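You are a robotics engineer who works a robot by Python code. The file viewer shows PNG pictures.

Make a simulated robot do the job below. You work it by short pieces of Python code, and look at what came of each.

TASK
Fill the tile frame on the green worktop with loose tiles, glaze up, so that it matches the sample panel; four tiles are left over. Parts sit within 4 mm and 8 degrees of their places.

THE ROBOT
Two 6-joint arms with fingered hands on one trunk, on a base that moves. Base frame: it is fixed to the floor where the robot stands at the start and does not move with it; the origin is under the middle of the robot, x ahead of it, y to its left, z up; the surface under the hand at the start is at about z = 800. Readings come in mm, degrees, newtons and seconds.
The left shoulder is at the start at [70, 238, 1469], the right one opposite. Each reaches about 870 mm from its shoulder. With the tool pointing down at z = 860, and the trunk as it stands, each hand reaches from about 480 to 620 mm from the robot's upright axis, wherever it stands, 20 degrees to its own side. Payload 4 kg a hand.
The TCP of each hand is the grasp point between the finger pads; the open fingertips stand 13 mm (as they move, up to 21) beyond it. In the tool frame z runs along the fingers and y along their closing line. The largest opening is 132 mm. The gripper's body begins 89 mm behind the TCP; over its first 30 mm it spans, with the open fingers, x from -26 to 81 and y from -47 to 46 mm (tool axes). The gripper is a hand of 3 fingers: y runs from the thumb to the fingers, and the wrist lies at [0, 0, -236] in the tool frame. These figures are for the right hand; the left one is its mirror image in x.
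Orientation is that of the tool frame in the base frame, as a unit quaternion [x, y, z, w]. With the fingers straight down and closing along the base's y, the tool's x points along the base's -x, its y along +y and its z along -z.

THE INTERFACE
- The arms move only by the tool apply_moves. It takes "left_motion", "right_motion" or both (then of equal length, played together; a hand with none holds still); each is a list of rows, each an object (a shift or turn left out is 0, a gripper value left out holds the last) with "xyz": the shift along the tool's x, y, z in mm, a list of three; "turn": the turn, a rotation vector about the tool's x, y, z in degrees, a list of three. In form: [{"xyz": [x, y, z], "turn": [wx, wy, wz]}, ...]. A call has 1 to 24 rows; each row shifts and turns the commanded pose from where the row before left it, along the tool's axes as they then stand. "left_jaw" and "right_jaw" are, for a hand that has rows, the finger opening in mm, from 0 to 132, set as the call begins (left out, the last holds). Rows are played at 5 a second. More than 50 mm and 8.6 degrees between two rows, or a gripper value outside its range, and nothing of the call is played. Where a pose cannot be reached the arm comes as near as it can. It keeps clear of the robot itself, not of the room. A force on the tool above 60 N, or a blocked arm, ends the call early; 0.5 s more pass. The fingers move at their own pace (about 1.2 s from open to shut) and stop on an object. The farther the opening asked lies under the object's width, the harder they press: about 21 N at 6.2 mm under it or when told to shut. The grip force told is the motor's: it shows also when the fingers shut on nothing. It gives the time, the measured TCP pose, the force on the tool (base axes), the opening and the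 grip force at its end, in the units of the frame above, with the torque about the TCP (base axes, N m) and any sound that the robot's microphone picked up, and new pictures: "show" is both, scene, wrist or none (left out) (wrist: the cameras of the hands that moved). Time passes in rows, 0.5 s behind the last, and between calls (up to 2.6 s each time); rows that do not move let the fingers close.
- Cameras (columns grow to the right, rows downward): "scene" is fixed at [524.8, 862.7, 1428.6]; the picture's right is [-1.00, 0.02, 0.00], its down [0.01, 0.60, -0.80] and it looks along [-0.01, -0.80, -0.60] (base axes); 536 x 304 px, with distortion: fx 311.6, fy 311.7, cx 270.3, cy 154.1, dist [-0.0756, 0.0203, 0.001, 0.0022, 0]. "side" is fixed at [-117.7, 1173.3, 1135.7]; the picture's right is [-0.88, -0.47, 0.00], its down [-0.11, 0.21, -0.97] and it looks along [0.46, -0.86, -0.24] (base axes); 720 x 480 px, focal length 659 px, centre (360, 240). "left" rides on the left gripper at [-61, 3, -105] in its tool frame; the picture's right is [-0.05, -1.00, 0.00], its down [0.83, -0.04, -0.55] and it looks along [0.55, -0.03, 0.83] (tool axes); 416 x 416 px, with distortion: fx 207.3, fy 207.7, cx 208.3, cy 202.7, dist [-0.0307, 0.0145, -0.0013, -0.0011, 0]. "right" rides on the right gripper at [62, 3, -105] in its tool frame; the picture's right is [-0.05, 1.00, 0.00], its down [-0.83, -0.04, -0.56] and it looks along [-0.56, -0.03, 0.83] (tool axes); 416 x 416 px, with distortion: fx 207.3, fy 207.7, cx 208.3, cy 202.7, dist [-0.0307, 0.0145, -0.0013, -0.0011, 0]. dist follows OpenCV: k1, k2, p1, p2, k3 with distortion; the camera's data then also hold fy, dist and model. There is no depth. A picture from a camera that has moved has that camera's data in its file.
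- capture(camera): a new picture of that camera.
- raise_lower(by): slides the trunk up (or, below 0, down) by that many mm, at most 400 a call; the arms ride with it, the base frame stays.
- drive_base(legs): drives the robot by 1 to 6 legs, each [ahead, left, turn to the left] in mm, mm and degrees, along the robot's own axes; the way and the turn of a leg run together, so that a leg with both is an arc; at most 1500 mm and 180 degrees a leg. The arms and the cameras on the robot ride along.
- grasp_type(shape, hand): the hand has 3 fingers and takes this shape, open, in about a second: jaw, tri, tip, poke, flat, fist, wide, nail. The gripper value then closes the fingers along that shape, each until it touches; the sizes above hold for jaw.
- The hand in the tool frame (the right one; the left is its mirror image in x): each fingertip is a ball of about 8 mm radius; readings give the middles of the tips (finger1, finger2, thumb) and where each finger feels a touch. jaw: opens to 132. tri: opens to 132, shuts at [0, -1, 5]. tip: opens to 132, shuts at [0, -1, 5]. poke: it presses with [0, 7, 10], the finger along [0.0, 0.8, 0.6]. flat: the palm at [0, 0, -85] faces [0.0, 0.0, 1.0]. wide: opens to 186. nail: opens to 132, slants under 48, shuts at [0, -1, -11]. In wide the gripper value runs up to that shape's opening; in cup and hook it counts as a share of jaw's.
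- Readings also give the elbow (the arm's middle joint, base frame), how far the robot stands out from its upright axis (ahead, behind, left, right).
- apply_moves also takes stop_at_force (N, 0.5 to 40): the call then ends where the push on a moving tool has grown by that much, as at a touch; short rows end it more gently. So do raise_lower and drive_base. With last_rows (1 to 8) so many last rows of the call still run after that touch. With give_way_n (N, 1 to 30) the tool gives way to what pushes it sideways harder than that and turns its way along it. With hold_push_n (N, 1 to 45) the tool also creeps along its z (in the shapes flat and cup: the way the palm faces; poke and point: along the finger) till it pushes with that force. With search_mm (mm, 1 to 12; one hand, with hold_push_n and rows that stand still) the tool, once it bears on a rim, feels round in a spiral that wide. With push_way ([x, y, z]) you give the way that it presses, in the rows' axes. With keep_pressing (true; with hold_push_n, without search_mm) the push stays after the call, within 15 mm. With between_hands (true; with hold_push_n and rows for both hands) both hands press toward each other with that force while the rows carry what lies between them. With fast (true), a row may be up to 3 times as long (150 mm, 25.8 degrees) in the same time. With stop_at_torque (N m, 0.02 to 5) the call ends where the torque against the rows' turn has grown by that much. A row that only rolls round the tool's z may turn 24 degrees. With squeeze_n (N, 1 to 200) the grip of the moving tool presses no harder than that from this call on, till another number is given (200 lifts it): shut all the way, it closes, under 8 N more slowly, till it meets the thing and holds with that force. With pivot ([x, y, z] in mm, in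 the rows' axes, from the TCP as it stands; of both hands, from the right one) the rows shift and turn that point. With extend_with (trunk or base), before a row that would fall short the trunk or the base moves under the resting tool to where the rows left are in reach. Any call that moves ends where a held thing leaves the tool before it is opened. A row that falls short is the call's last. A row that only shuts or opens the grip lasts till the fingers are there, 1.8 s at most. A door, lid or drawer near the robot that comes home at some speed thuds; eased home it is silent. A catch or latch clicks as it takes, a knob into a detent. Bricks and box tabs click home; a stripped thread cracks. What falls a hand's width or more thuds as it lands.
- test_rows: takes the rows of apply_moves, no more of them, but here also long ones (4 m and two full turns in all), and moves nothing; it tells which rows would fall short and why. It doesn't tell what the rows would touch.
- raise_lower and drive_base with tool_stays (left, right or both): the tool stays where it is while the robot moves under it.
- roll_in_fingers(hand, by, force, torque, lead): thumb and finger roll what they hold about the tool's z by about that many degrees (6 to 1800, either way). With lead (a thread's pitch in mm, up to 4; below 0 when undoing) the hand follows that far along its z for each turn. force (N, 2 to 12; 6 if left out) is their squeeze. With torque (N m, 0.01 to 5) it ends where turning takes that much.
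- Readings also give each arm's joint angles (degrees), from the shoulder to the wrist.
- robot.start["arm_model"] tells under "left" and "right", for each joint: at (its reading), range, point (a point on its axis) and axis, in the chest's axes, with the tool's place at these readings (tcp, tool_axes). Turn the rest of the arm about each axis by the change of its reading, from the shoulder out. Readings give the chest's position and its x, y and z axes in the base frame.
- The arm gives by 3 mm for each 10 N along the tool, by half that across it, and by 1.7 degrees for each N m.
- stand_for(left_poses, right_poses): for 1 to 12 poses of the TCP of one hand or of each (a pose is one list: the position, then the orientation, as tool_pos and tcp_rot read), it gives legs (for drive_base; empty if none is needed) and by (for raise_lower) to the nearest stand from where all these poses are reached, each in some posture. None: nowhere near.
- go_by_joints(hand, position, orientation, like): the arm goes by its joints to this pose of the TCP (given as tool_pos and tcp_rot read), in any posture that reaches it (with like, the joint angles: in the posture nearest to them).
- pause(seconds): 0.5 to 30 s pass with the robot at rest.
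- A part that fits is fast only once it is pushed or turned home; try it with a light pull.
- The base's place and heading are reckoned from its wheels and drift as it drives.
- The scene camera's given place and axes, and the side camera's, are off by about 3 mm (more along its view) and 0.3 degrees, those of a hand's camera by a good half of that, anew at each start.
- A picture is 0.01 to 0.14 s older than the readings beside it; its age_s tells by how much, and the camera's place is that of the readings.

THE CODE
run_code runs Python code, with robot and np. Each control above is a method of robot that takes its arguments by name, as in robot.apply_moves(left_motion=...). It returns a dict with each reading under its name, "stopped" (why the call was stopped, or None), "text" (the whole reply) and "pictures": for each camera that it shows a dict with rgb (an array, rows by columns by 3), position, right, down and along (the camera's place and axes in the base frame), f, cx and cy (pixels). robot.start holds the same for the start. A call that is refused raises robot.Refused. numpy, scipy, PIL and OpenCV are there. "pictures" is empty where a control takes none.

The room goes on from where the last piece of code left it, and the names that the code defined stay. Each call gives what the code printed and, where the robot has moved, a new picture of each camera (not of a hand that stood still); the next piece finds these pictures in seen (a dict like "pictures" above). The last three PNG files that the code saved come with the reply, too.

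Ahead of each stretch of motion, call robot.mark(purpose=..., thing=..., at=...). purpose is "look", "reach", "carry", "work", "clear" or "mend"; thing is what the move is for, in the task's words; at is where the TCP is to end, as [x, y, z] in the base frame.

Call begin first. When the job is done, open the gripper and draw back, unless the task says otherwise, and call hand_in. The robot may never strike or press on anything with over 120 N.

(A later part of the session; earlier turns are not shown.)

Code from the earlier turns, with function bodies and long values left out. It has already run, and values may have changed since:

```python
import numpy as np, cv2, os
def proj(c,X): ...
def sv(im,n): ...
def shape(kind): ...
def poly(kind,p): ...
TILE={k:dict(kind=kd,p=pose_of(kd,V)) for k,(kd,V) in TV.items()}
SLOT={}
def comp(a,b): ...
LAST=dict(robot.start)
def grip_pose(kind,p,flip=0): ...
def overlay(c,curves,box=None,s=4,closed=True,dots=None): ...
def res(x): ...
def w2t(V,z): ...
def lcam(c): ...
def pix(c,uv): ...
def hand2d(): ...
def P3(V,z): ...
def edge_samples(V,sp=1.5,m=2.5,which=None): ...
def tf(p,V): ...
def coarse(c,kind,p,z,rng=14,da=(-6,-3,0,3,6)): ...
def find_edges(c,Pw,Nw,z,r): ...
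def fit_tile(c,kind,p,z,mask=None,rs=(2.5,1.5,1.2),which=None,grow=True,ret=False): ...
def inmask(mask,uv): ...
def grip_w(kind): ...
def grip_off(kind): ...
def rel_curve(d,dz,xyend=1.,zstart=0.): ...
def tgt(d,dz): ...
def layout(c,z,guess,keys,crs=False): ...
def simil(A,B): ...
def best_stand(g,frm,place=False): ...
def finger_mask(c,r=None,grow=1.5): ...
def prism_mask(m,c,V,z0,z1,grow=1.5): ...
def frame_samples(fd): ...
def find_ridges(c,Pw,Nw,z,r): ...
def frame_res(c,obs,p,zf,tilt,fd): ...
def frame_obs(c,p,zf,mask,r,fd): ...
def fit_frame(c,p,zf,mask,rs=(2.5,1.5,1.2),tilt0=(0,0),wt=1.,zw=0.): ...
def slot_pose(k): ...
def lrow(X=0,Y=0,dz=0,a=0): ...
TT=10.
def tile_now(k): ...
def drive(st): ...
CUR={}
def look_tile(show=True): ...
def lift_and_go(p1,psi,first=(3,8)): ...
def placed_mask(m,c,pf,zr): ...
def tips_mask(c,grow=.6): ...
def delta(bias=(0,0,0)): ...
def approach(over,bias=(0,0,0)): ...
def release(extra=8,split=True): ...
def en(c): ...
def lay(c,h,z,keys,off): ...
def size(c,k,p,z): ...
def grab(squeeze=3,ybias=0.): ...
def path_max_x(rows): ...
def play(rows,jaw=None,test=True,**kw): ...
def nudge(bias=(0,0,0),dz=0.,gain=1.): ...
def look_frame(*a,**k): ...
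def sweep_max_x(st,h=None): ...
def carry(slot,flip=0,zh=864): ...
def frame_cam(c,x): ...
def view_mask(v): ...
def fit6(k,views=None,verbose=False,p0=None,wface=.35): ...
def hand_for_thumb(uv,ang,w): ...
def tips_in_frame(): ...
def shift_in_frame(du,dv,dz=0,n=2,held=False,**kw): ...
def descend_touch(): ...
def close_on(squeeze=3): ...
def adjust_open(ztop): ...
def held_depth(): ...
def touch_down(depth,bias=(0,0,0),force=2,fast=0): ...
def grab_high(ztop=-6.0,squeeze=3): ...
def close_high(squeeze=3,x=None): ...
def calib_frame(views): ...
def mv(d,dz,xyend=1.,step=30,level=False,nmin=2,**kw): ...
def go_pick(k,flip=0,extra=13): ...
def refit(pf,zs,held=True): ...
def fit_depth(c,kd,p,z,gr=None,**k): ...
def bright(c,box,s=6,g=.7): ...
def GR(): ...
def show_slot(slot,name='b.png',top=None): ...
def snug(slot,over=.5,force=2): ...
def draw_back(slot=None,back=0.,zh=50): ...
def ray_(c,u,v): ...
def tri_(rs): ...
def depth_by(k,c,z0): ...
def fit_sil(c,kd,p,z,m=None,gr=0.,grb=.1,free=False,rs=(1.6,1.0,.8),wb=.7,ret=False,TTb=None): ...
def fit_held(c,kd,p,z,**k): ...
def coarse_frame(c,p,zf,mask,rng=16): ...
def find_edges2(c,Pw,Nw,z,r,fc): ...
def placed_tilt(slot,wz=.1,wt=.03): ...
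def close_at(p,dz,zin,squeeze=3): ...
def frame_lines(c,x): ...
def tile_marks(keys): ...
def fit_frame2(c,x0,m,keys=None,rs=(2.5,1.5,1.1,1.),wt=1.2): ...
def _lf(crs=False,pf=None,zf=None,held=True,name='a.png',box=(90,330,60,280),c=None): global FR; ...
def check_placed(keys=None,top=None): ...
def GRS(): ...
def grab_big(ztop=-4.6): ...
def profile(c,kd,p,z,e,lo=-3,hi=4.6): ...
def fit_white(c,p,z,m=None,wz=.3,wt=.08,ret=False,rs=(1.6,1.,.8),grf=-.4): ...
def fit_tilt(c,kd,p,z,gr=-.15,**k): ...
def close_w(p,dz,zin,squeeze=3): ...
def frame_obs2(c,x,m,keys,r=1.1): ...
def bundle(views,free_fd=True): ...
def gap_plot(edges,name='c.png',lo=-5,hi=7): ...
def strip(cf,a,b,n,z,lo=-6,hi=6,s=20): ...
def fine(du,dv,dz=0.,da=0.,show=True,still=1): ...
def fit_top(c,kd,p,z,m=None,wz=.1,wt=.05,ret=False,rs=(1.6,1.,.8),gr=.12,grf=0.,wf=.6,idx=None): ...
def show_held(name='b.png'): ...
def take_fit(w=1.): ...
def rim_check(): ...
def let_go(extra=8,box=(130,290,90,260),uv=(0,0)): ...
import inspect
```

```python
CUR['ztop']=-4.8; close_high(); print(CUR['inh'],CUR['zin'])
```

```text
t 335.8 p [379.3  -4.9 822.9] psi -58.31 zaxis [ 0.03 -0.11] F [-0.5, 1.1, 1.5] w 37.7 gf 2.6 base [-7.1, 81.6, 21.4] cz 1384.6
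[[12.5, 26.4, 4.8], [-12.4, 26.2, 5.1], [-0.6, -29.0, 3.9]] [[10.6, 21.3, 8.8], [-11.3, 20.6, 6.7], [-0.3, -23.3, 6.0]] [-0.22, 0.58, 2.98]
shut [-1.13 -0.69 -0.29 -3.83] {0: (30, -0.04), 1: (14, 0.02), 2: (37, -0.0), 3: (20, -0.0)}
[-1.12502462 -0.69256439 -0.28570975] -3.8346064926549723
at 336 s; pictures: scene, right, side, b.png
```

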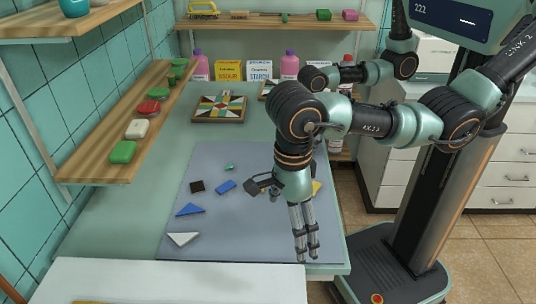

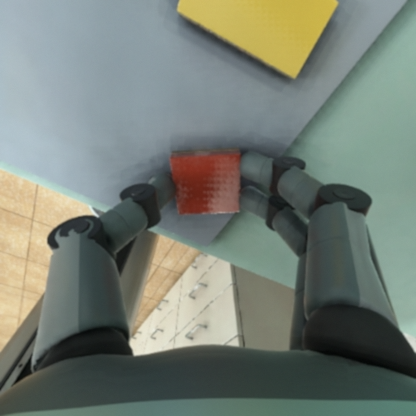

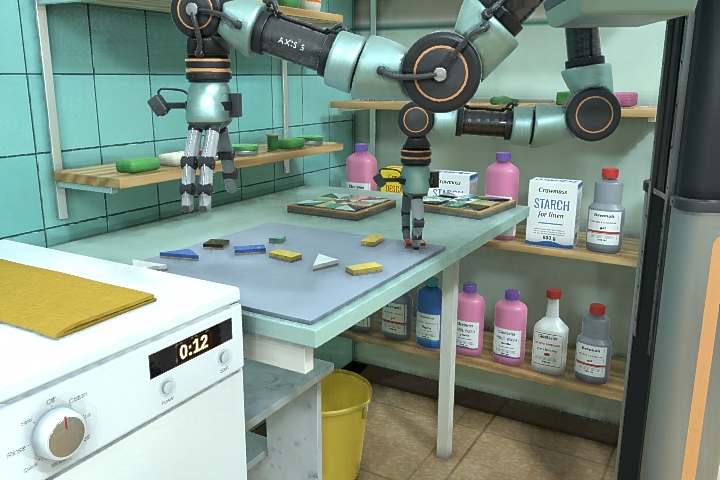

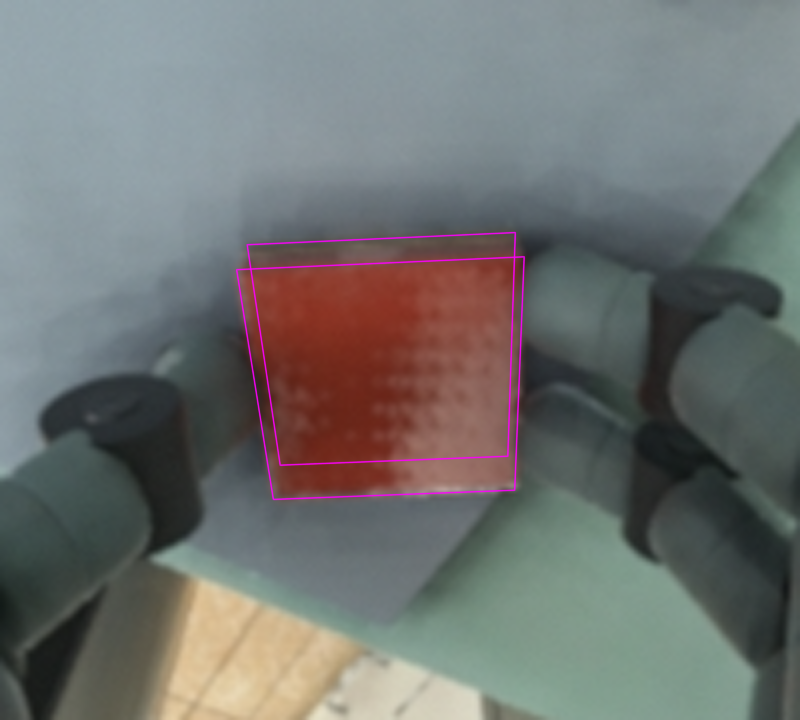

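```python
SLOT['R']=('sq',np.array([0.35,-0.45,45.]))
carry('R',-90)
```

```text
stand [-6.6 81.1  4. ] goal [ 439.8 -455.4  -53.2] arm first True
t 339.7 p [ 573.7 -302.8  865.4] psi -35.74 zaxis [0.1  0.05] F [0.4, -0.3, 0.7] w 38.6 gf 3.5 base [-7.1, 81.5, 21.4] cz 1384.8
[[11.1, 19.9, 4.5], [-11.7, 20.0, 4.4], [-0.1, -21.2, 4.2]]
t 341.3 p [ 427.3 -462.4  867.1] psi -53.53 zaxis [ 0.14 -0.07] F [-0.4, 0.3, -0.6] w 38.6 gf 3.2 base [-11.2, 83.2, 4.0] cz 1384.7
coarse shift [1. 0. 0.]
frame [  0.68  13.93  45.36 -50.22  -0.08   0.09] [(18, 0.0), (20, 0.3), (184, 0.1), (230, 0.12)] rib z 816.9
held [-0.15 -0.52  0.31] {'grow': np.float64(-0.32), 'n': 68, 'edge': {0: -0.08, 1: 0.09, 2: -0.02, 3: 0.09}, 'rms': 0.13} was [-1.13 -0.69 -0.29] | off goal [-12.02  -8.54  -0.65] bottom over ribs 36.4
held [ 0.   -0.74  0.72 -4.15  1.41  1.79] {0: (46, 0.01, 0.32), 1: (12, -0.54, 0.07), 2: (42, -0.01, 0.1), 3: (27, -0.08, 0.2)} -> foot [ 0.25 -0.43  0.72]
foot off goal [-10.87  -9.33   0.36]
at 341 s; pictures: scene, right, left, side, a.png, b.png
```

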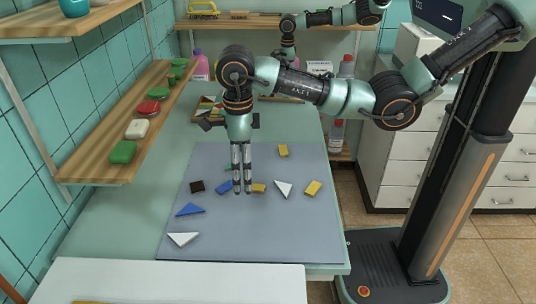

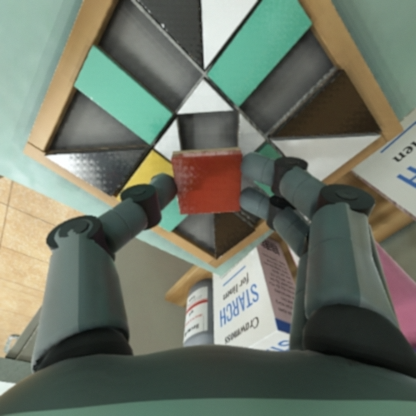

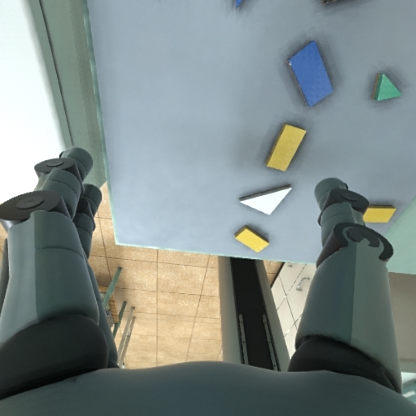

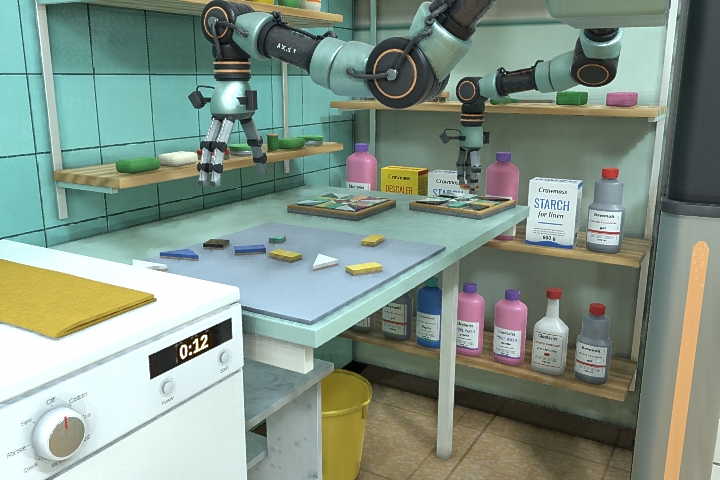

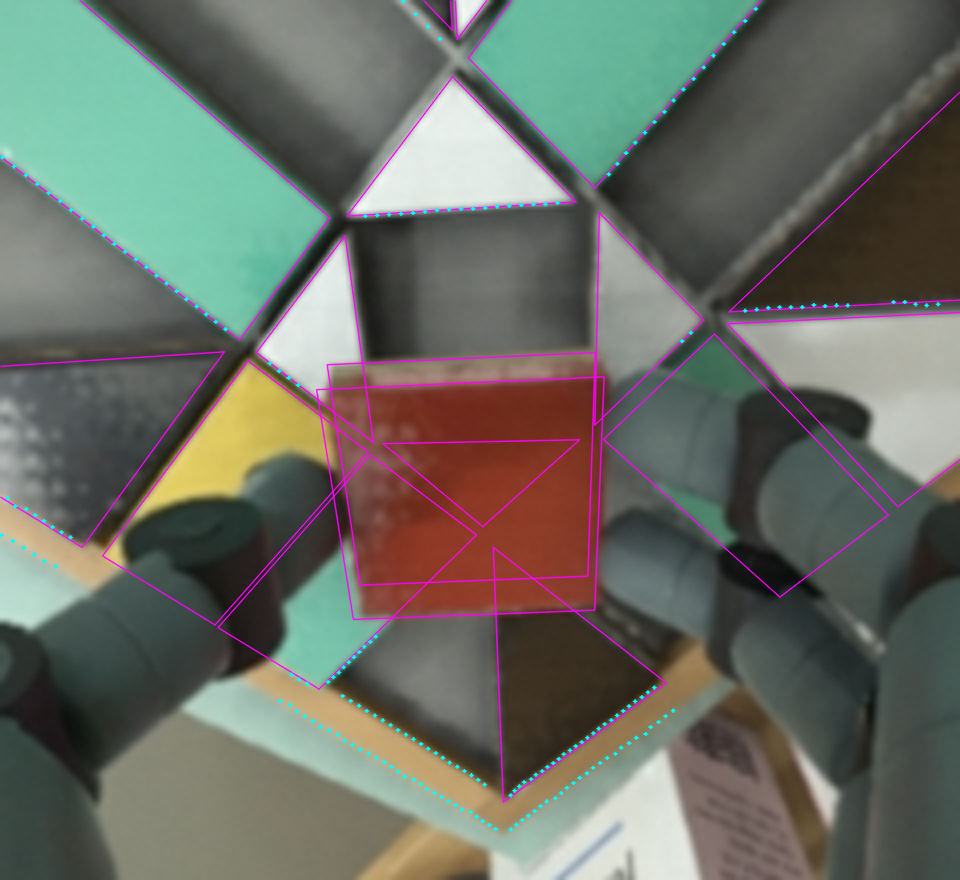

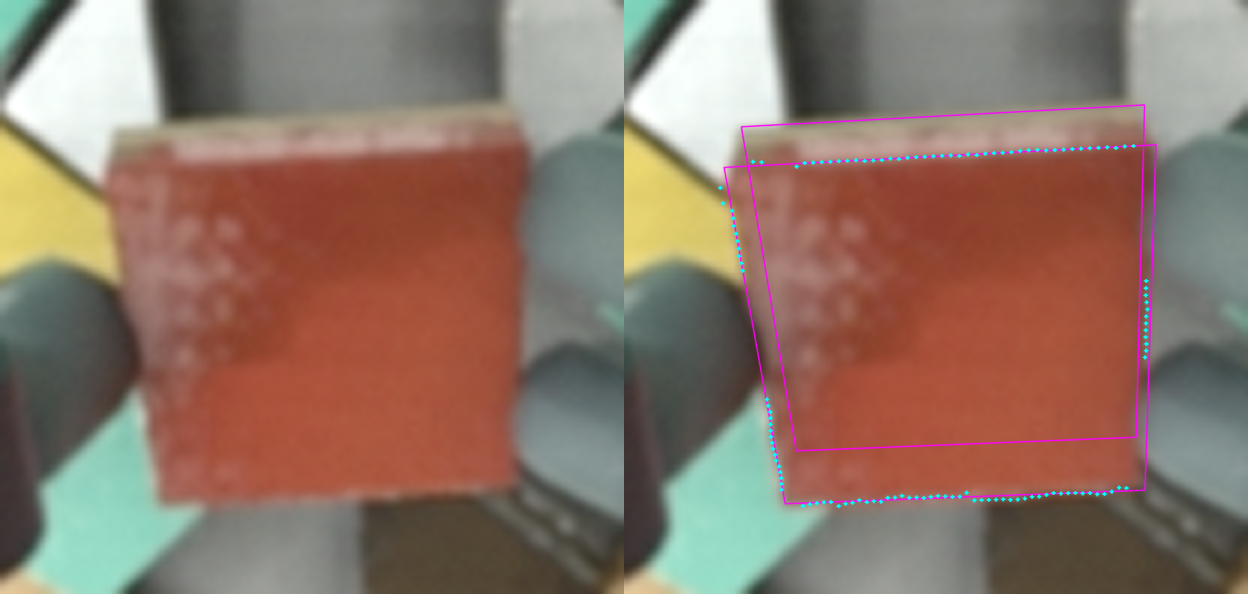

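```python
for nm in ('c_shut','c_air','c'):
    for wz,wt in ((.05,.3),(1,1)):
        print(nm,wz,fit_top(CUR[nm],'sq',CUR['inh'] if nm=='c_shut' else np.array([-.2,-.6,.3]),-4.1,wz=wz,wt=wt,gr=.05))
for k in ('S0','S1','S2','S3','W0'): fit6(k)
ims=[]
for nm in ('c_shut','c_air','c'):
    c=CUR[nm]; x,info,dots=fit_top(c,'sq',np.array([-.4,-.6,.3]),-4.1,wz=.1,wt=.5,ret=True,gr=.05)
    ims.append(overlay(c,[proj(c,P3(poly('sq',x[:3]),zz)) for zz in (x[3],x[3]-TT)],(160,255,135,230),5,dots=dots))
sv(np.hstack(ims),'c.png')
```

```text
c_shut 0.05 (array([-1.22, -0.43, -0.19, -3.54,  1.59,  0.41]), {0: (41, -0.01, 0.35), 1: (18, -0.01, 0.19), 2: (46, -0.01, 0.22), 3: (21, 0.01, 0.12)})
c_shut 1 (array([-1.16, -0.65, -0.47, -3.91,  0.24, -0.04]), {0: (39, -0.03, 0.4), 1: (18, 0.04, 0.2), 2: (46, 0.02, 0.19), 3: (21, 0.0, 0.21)})
c_air 0.05 (array([-0.18, -1.52,  0.54, -5.8 , -1.6 ,  1.48]), {0: (46, -0.0, 0.14), 1: (14, 0.04, 0.06), 2: (40, -0.06, 0.27), 3: (29, 0.01, 0.12)})
c_air 1 (array([-0.25, -0.24,  1.46, -4.58, -0.15,  0.03]), {0: (46, 0.0, 0.14), 1: (13, -0.11, 0.07), 2: (8, -0.51, 0.26), 3: (29, -0.09, 0.2)})
c 0.05 (array([-0.26, -1.43,  0.73, -5.48,  1.16,  0.45]), {0: (45, -0.01, 0.31), 1: (14, -0.0, 0.08), 2: (42, 0.0, 0.11), 3: (28, 0.01, 0.18)})
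c 1 (array([-0.15, -1.12,  0.48, -4.8 ,  0.24,  0.41]), {0: (46, -0.23, 0.33), 1: (13, -0.11, 0.08), 2: (42, -0.09, 0.11), 3: (27, -0.1, 0.22)})
S0 pose [18.72 20.17 44.92] dz -0.4 tilt [-0.5  0.1] grow 0.18 corners [(28, 2, -0.5), (28, 29, -0.5), (1, 29, -0.3)] views 76
S1 pose [-20.04  18.46 135.06] dz -0.3 tilt [-0.1  0.3] grow 0.17 corners [(-2, 28, -0.3), (-29, 27, -0.3), (-29, 0, -0.4)] views 75
S2 pose [ -19.55  -19.48 -137.23] dz -0.3 tilt [-0.5  0.3] grow 0.20 corners [(-28, -1, -0.1), (-29, -28, -0.3), (-2, -29, -0.5)] views 73
S3 pose [ 20.12 -20.18 -44.97] dz -0.4 tilt [ 0.2 -0.2] grow 0.17 corners [(2, -29, -0.5), (29, -29, -0.4), (29, -2, -0.5)] views 67
W0 pose [ 69.6   49.93 -45.79] dz -1.0 tilt [-0.2 -1.8] grow 0.08 corners [(32, 32, -0.3), (88, 31, -0.5), (89, 87, -2.3)] views 3
at 341 s; pictures: c.png
```

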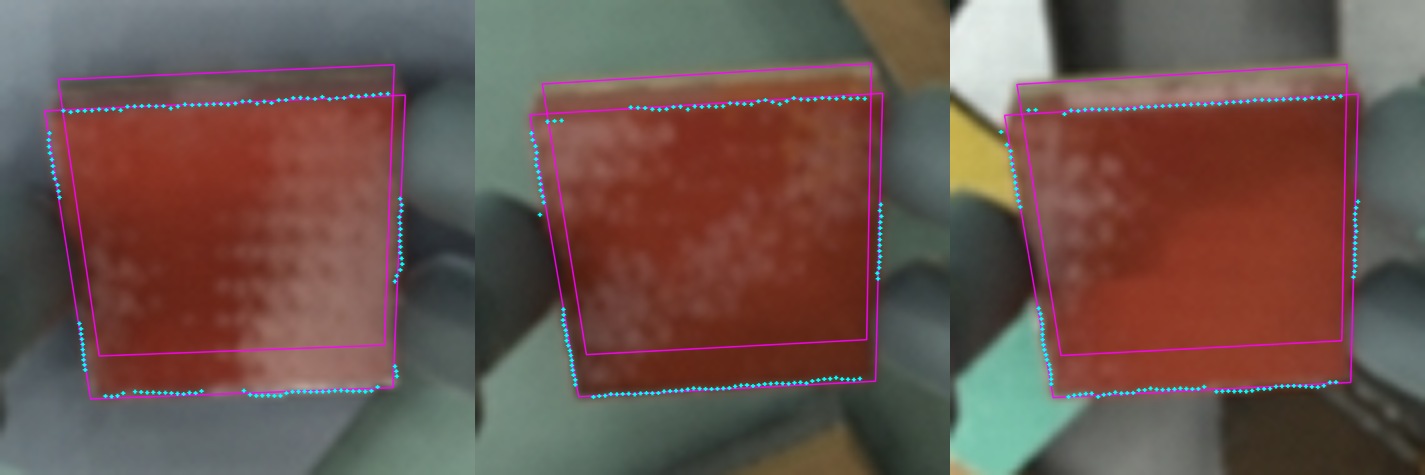

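```python
CUR['inh']=np.array([-0.2,-1.0,0.55]); CUR['zin']=-4.6
SLOT['R']=('sq',np.array([0.55,-0.25,44.8])); CUR['goal']=comp(SLOT['R'][1],(0,0,-90))
approach(9.3)
```

```text
t 342.5 p [ 438.4 -454.7  840.8] psi -54.00 zaxis [0.11 0.04] F [0.7, -0.6, -0.9] w 38.6 gf 2.7 base [-11.3, 83.2, 4.0] cz 1385.1
frame [ -1.05  -0.43  45.83 -23.35  -0.12  -0.04] [(21, 0.4), (173, 0.1), (308, 0.19)] rib z 817.4
held [-0.26 -0.86  0.68] {'grow': np.float64(-0.28), 'n': 67, 'edge': {0: -0.11, 1: 0.29, 2: -0.09, 3: 0.09}, 'rms': 0.12} was [-0.2  -1.    0.55] | off goal [-0.37 -0.75 -0.08] bottom over ribs 8.8
held [-0.13 -0.98 -0.53 -4.82 -2.51  1.9 ] {0: (45, -0.0, 0.29), 1: (14, -0.13, 0.24), 2: (43, -0.01, 0.15), 3: (24, -0.1, 0.37)} -> foot [-0.57 -0.65 -0.53]
foot off goal [-0.37 -0.24 -1.16]
at 343 s; pictures: scene, right, side, a.png, b.png
```

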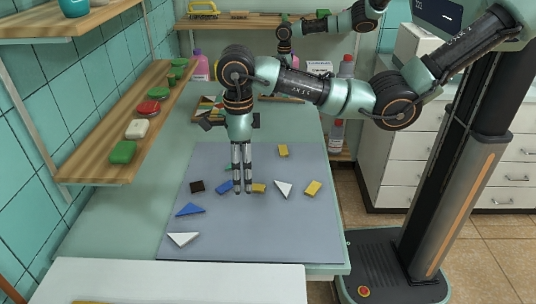

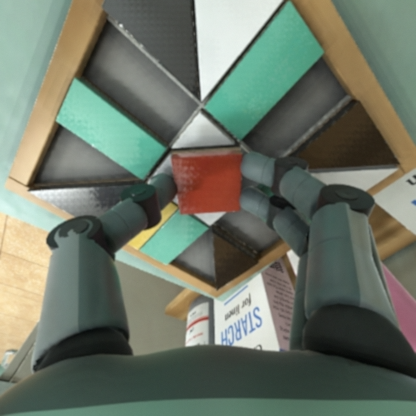

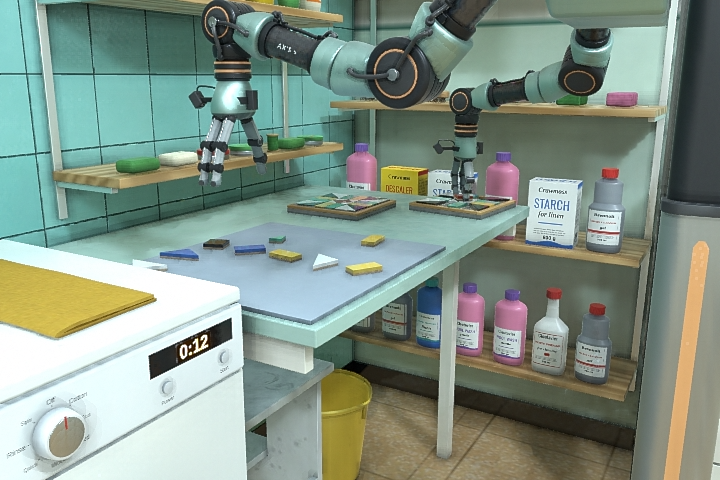

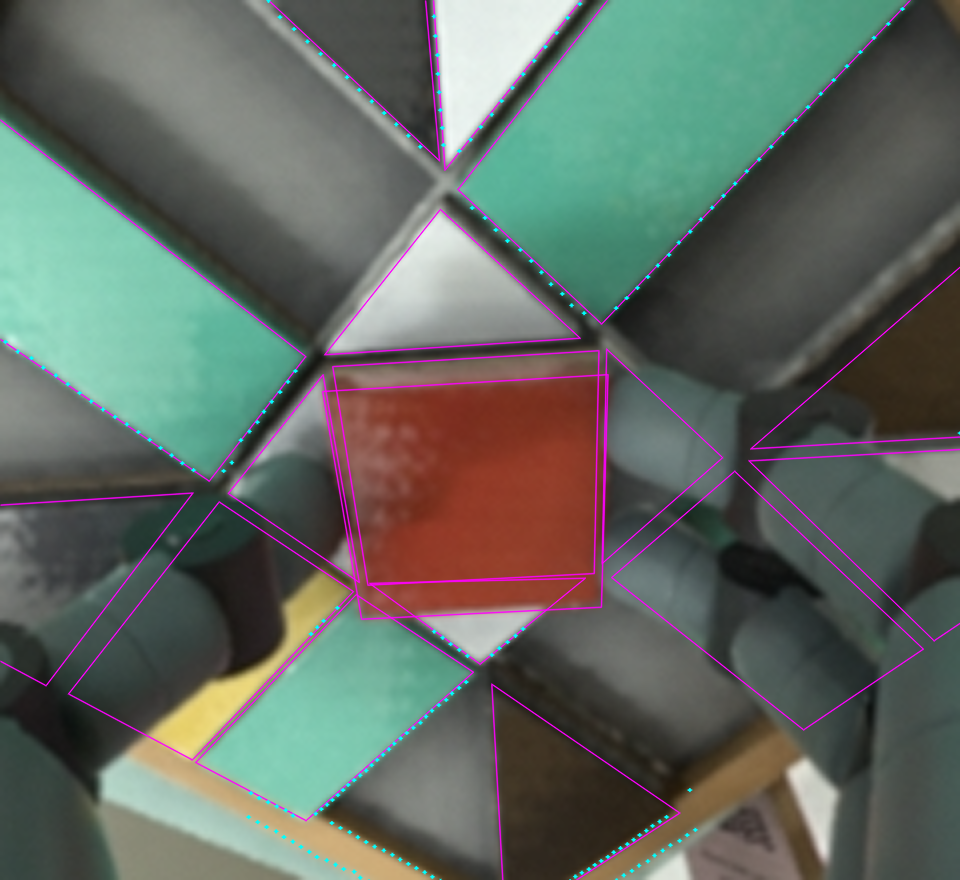

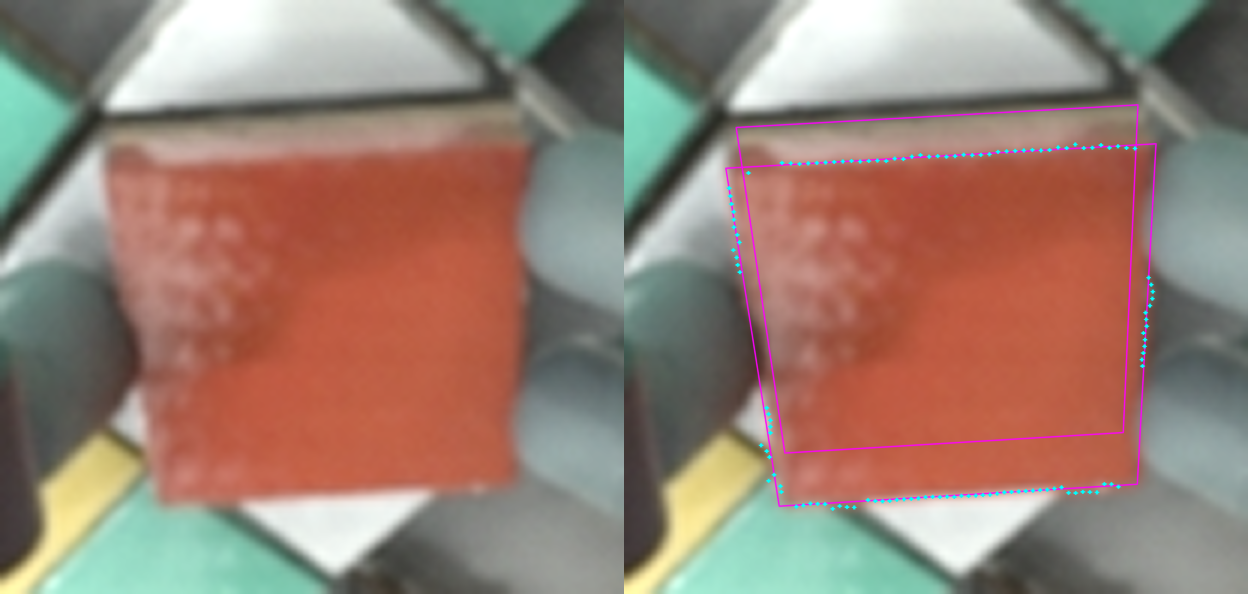

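```python
fine(0.35,0.5,0.2,0)
```

```text
t 343.0 p [ 439.2 -454.5  840. ] psi -54.00 zaxis [0.11 0.04] F [0.2, 0.3, -0.9] w 38.6 gf 2.8 base [-11.2, 83.2, 4.0] cz 1385.1
frame [ -0.58  -1.58  45.82 -23.9   -0.1    0.01] [(21, 0.41), (172, 0.1), (314, 0.2)] rib z 816.1
held [-0.26 -0.82  0.91] {'grow': np.float64(-0.31), 'n': 68, 'edge': {0: -0.05, 1: 0.36, 2: -0.0, 3: 0.09}, 'rms': 0.1} was [-0.2  -1.    0.55] | off goal [ 0.13  0.39 -0.07] bottom over ribs 9.3
asked [0.35 0.5  0.2  0.  ] got [0.5  1.14 0.55 0.01] joints [ 0.  -0.1  0.   0.3 -0.1 -0.2  0.2]
held [ 0.04 -0.97  0.33 -4.81 -1.15  1.89] {0: (45, 0.0, 0.25), 1: (12, -0.38, 0.26), 2: (43, -0.01, 0.18), 3: (28, -0.02, 0.26)} -> foot [-0.16 -0.64  0.33]
foot off goal [ 0.42  0.61 -0.29]
at 343 s; pictures: scene, side, a.png, b.png
```

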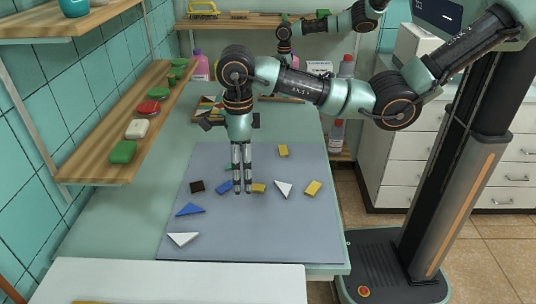

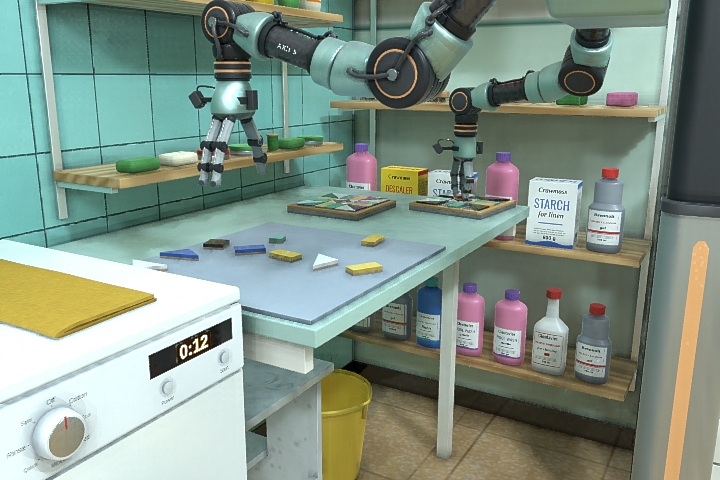

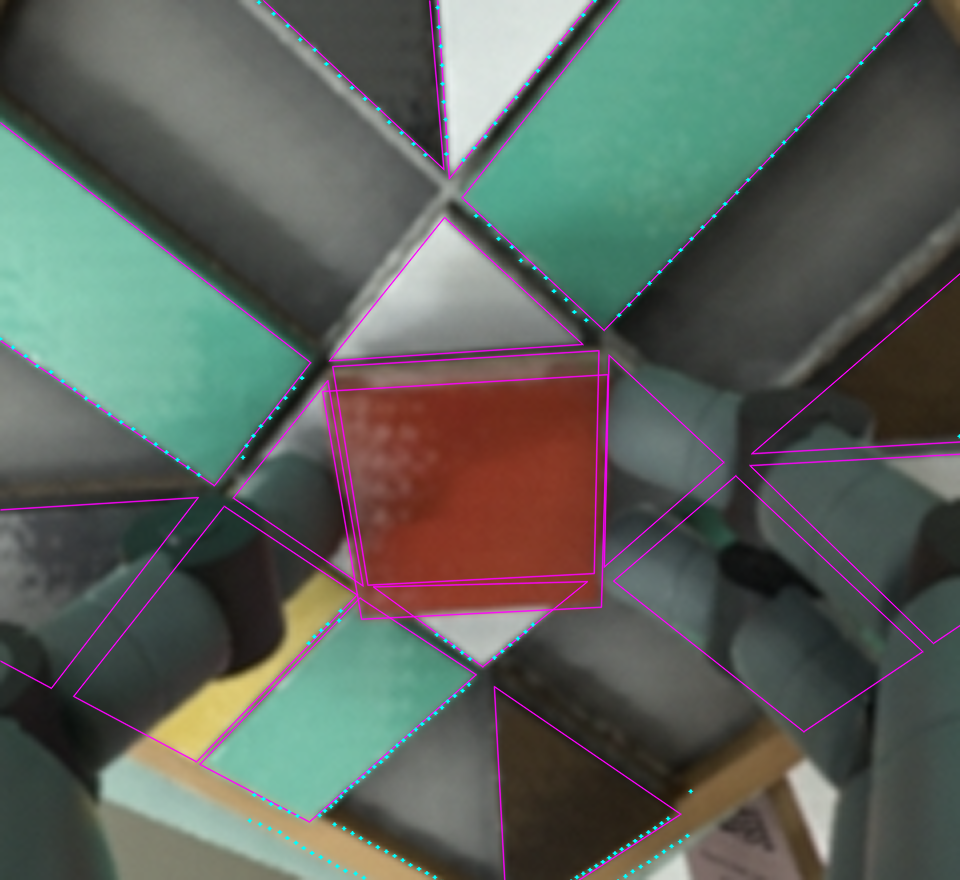

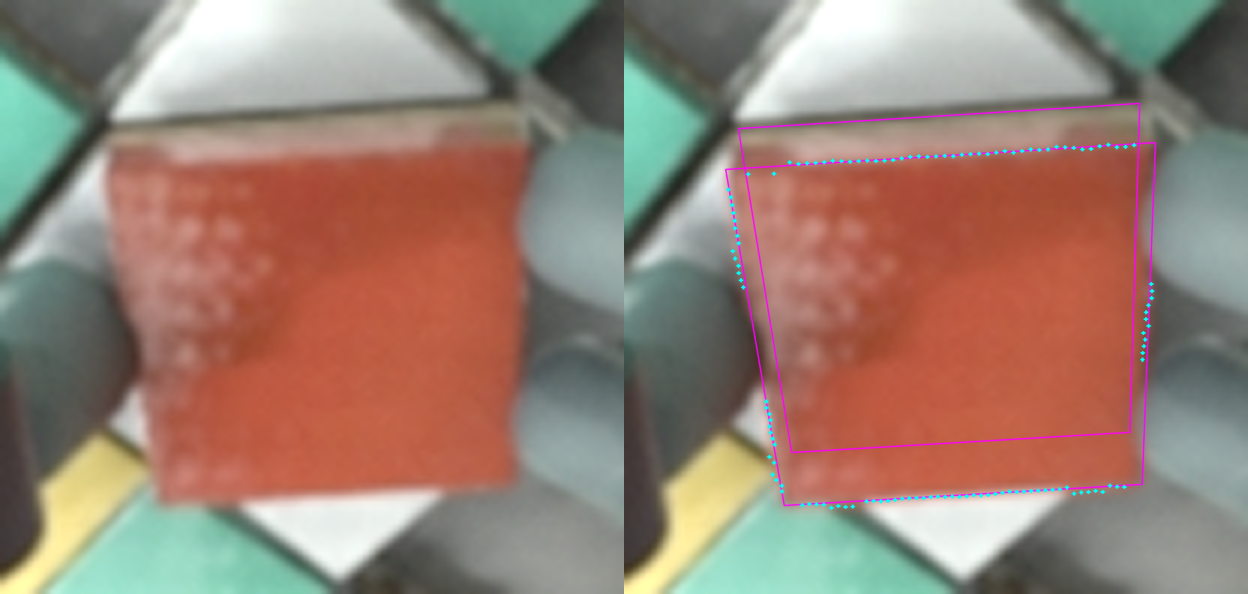

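```python
fine(0,0,-1.7,0); print(LAST.get('right_touch'))
```

```text
t 343.5 p [ 441.5 -453.6  837.6] psi -54.00 zaxis [0.11 0.04] F [0.3, 0.3, 0.3] w 38.6 gf 3.5 base [-11.2, 83.2, 4.0] cz 1385.0
frame [ -0.85  -2.37  45.85 -22.11  -0.1   -0.06] [(21, 0.4), (172, 0.1), (317, 0.2)] rib z 815.5
held [-0.29 -0.84  0.89] {'grow': np.float64(-0.29), 'n': 67, 'edge': {0: -0.1, 1: 0.24, 2: -0.01, 3: 0.05}, 'rms': 0.11} was [-0.2  -1.    0.55] | off goal [ 0.88  0.74 -0.1 ] bottom over ribs 7.5
asked [ 0.   0.  -1.7  0. ] got [ 0.75  0.35 -1.79 -0.03] joints [ 0.4 -0.3  0.  -0.6 -0.4  0.1 -0.3]
held [ 0.05 -0.98  0.5  -4.8  -1.35  1.88] {0: (44, -0.0, 0.26), 1: (12, -0.46, 0.27), 2: (45, -0.01, 0.24), 3: (28, -0.04, 0.18)} -> foot [-0.19 -0.65  0.5 ]
foot off goal [ 1.14  0.97 -0.15]
[[11.5, 19.9, 5.5], [-11.9, 20.2, 4.7], [-0.4, -19.4, 3.8]]
at 344 s; pictures: scene, side, a.png, b.png
```

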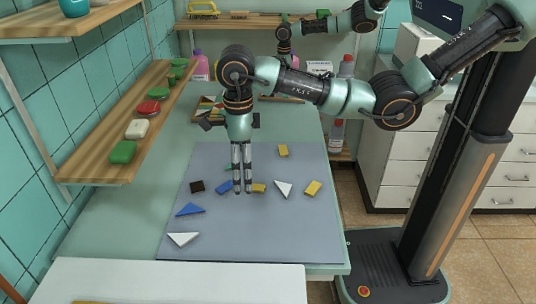

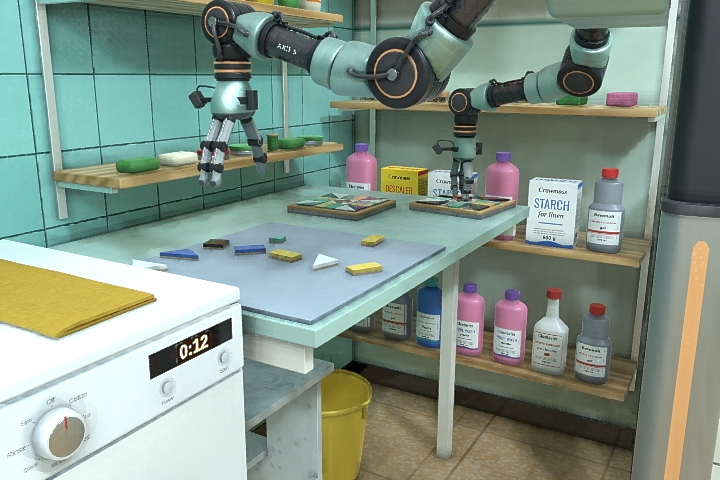

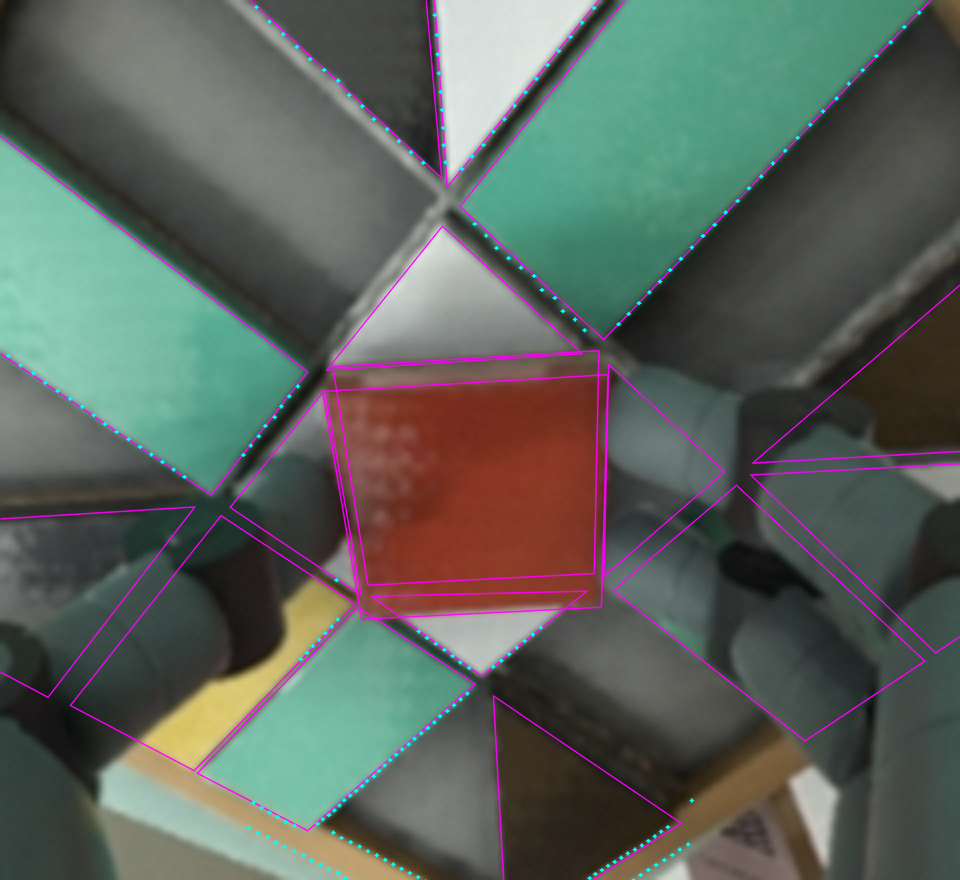

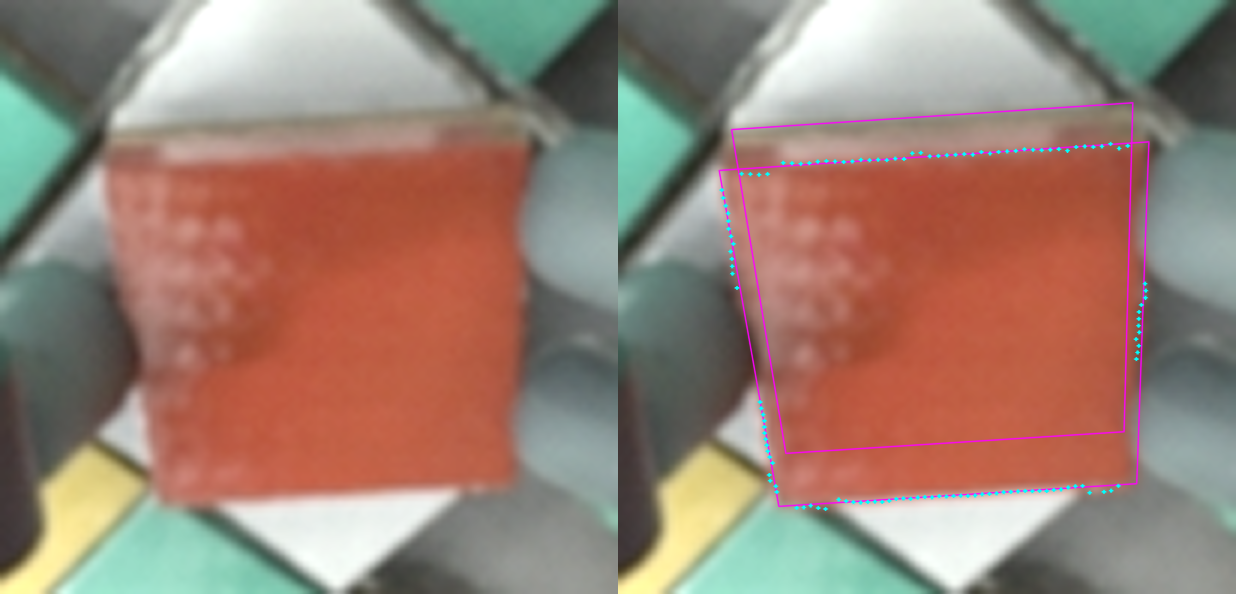

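```python
fine(-0.45,-0.4,0,0); print(LAST.get('right_touch'))
```

```text
t 344.0 p [ 441.  -455.2  838.6] psi -54.00 zaxis [0.11 0.04] F [-0.5, 0.0, 0.6] w 38.6 gf 3.0 base [-11.2, 83.2, 4.0] cz 1385.1
frame [ -1.15  -1.44  45.86 -22.44  -0.05   0.01] [(21, 0.51), (172, 0.1), (314, 0.2)] rib z 816.2
held [-0.37 -0.83  1.  ] {'grow': np.float64(-0.31), 'n': 65, 'edge': {0: -0.1, 1: 0.21, 2: -0.07, 3: 0.03}, 'rms': 0.11} was [-0.2  -1.    0.55] | off goal [ 0.42 -0.12 -0.11] bottom over ribs 7.8
asked [-0.45 -0.4   0.    0.  ] got [-0.46 -0.86  0.34 -0.01] joints [-0.1  0.1  0.   0.1  0.2  0.1  0. ]
held [-0.02 -1.01  0.68 -4.85 -1.19  1.85] {0: (44, 0.01, 0.24), 1: (13, -0.28, 0.29), 2: (44, -0.01, 0.2), 3: (26, -0.06, 0.19)} -> foot [-0.23 -0.69  0.68]
foot off goal [0.63 0.11 0.02]
[[10.0, 20.1, 5.1], [-11.9, 19.4, 5.4], [0.1, -20.4, 3.4]]
at 344 s; pictures: scene, side, a.png, b.png
```

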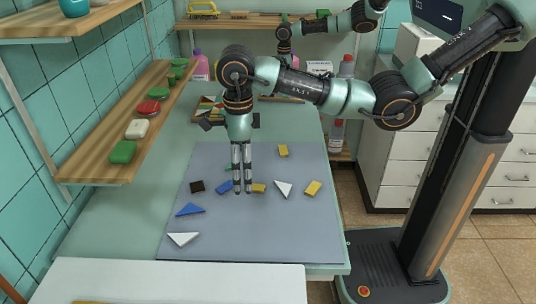

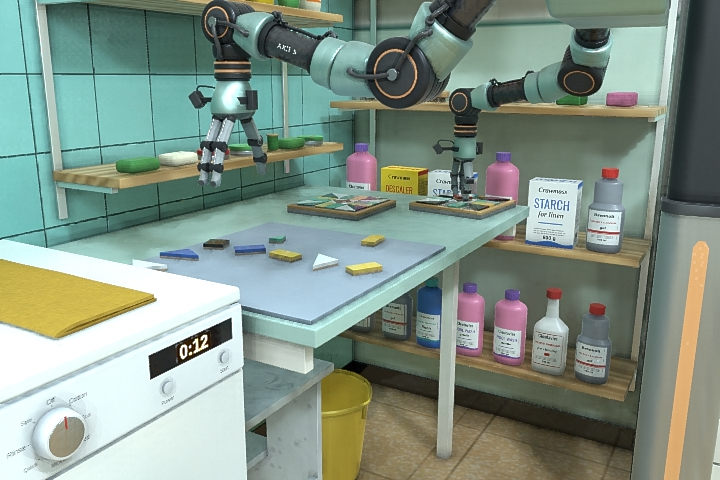

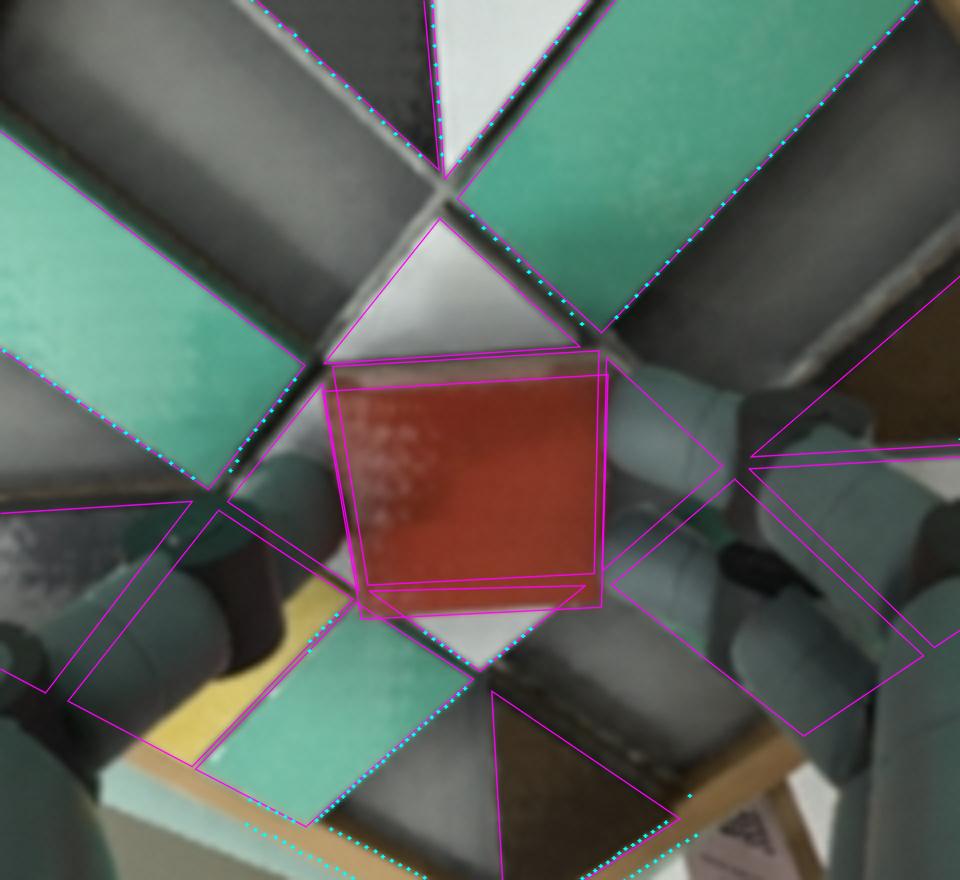

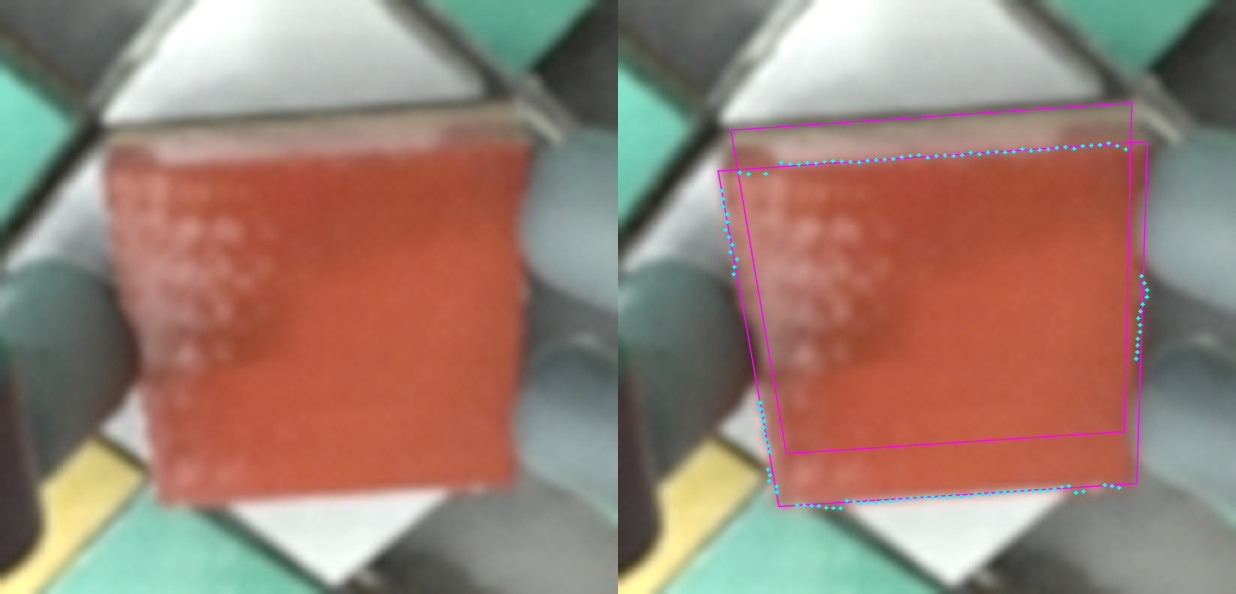

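```python
let_go(8)
```

```text
t 345.1 p [ 441.  -455.2  838.7] psi -54.00 zaxis [0.11 0.04] F [-0.1, -0.2, -0.1] w 46.3 gf 0.0 base [-11.2, 83.2, 4.0] cz 1385.1
None []
frame [ -1.2   -1.41  45.85 -22.6   -0.08   0.01] [(22, 0.41), (172, 0.1), (325, 0.2)] rib z 816.1
hand moved [ 0.01 -0.06  0.02] before [  0.97  -0.37 -45.31]
R [  0.4   -0.12 -45.49] off [-0.15  0.13 -0.29] {'grow': np.float64(1.49), 'n': 94, 'edge': {0: -0.06, 1: -0.0, 2: -0.01, 3: 0.12}, 'rms': 0.18}
at 345 s; pictures: scene, right, side, a.png, b.png
```

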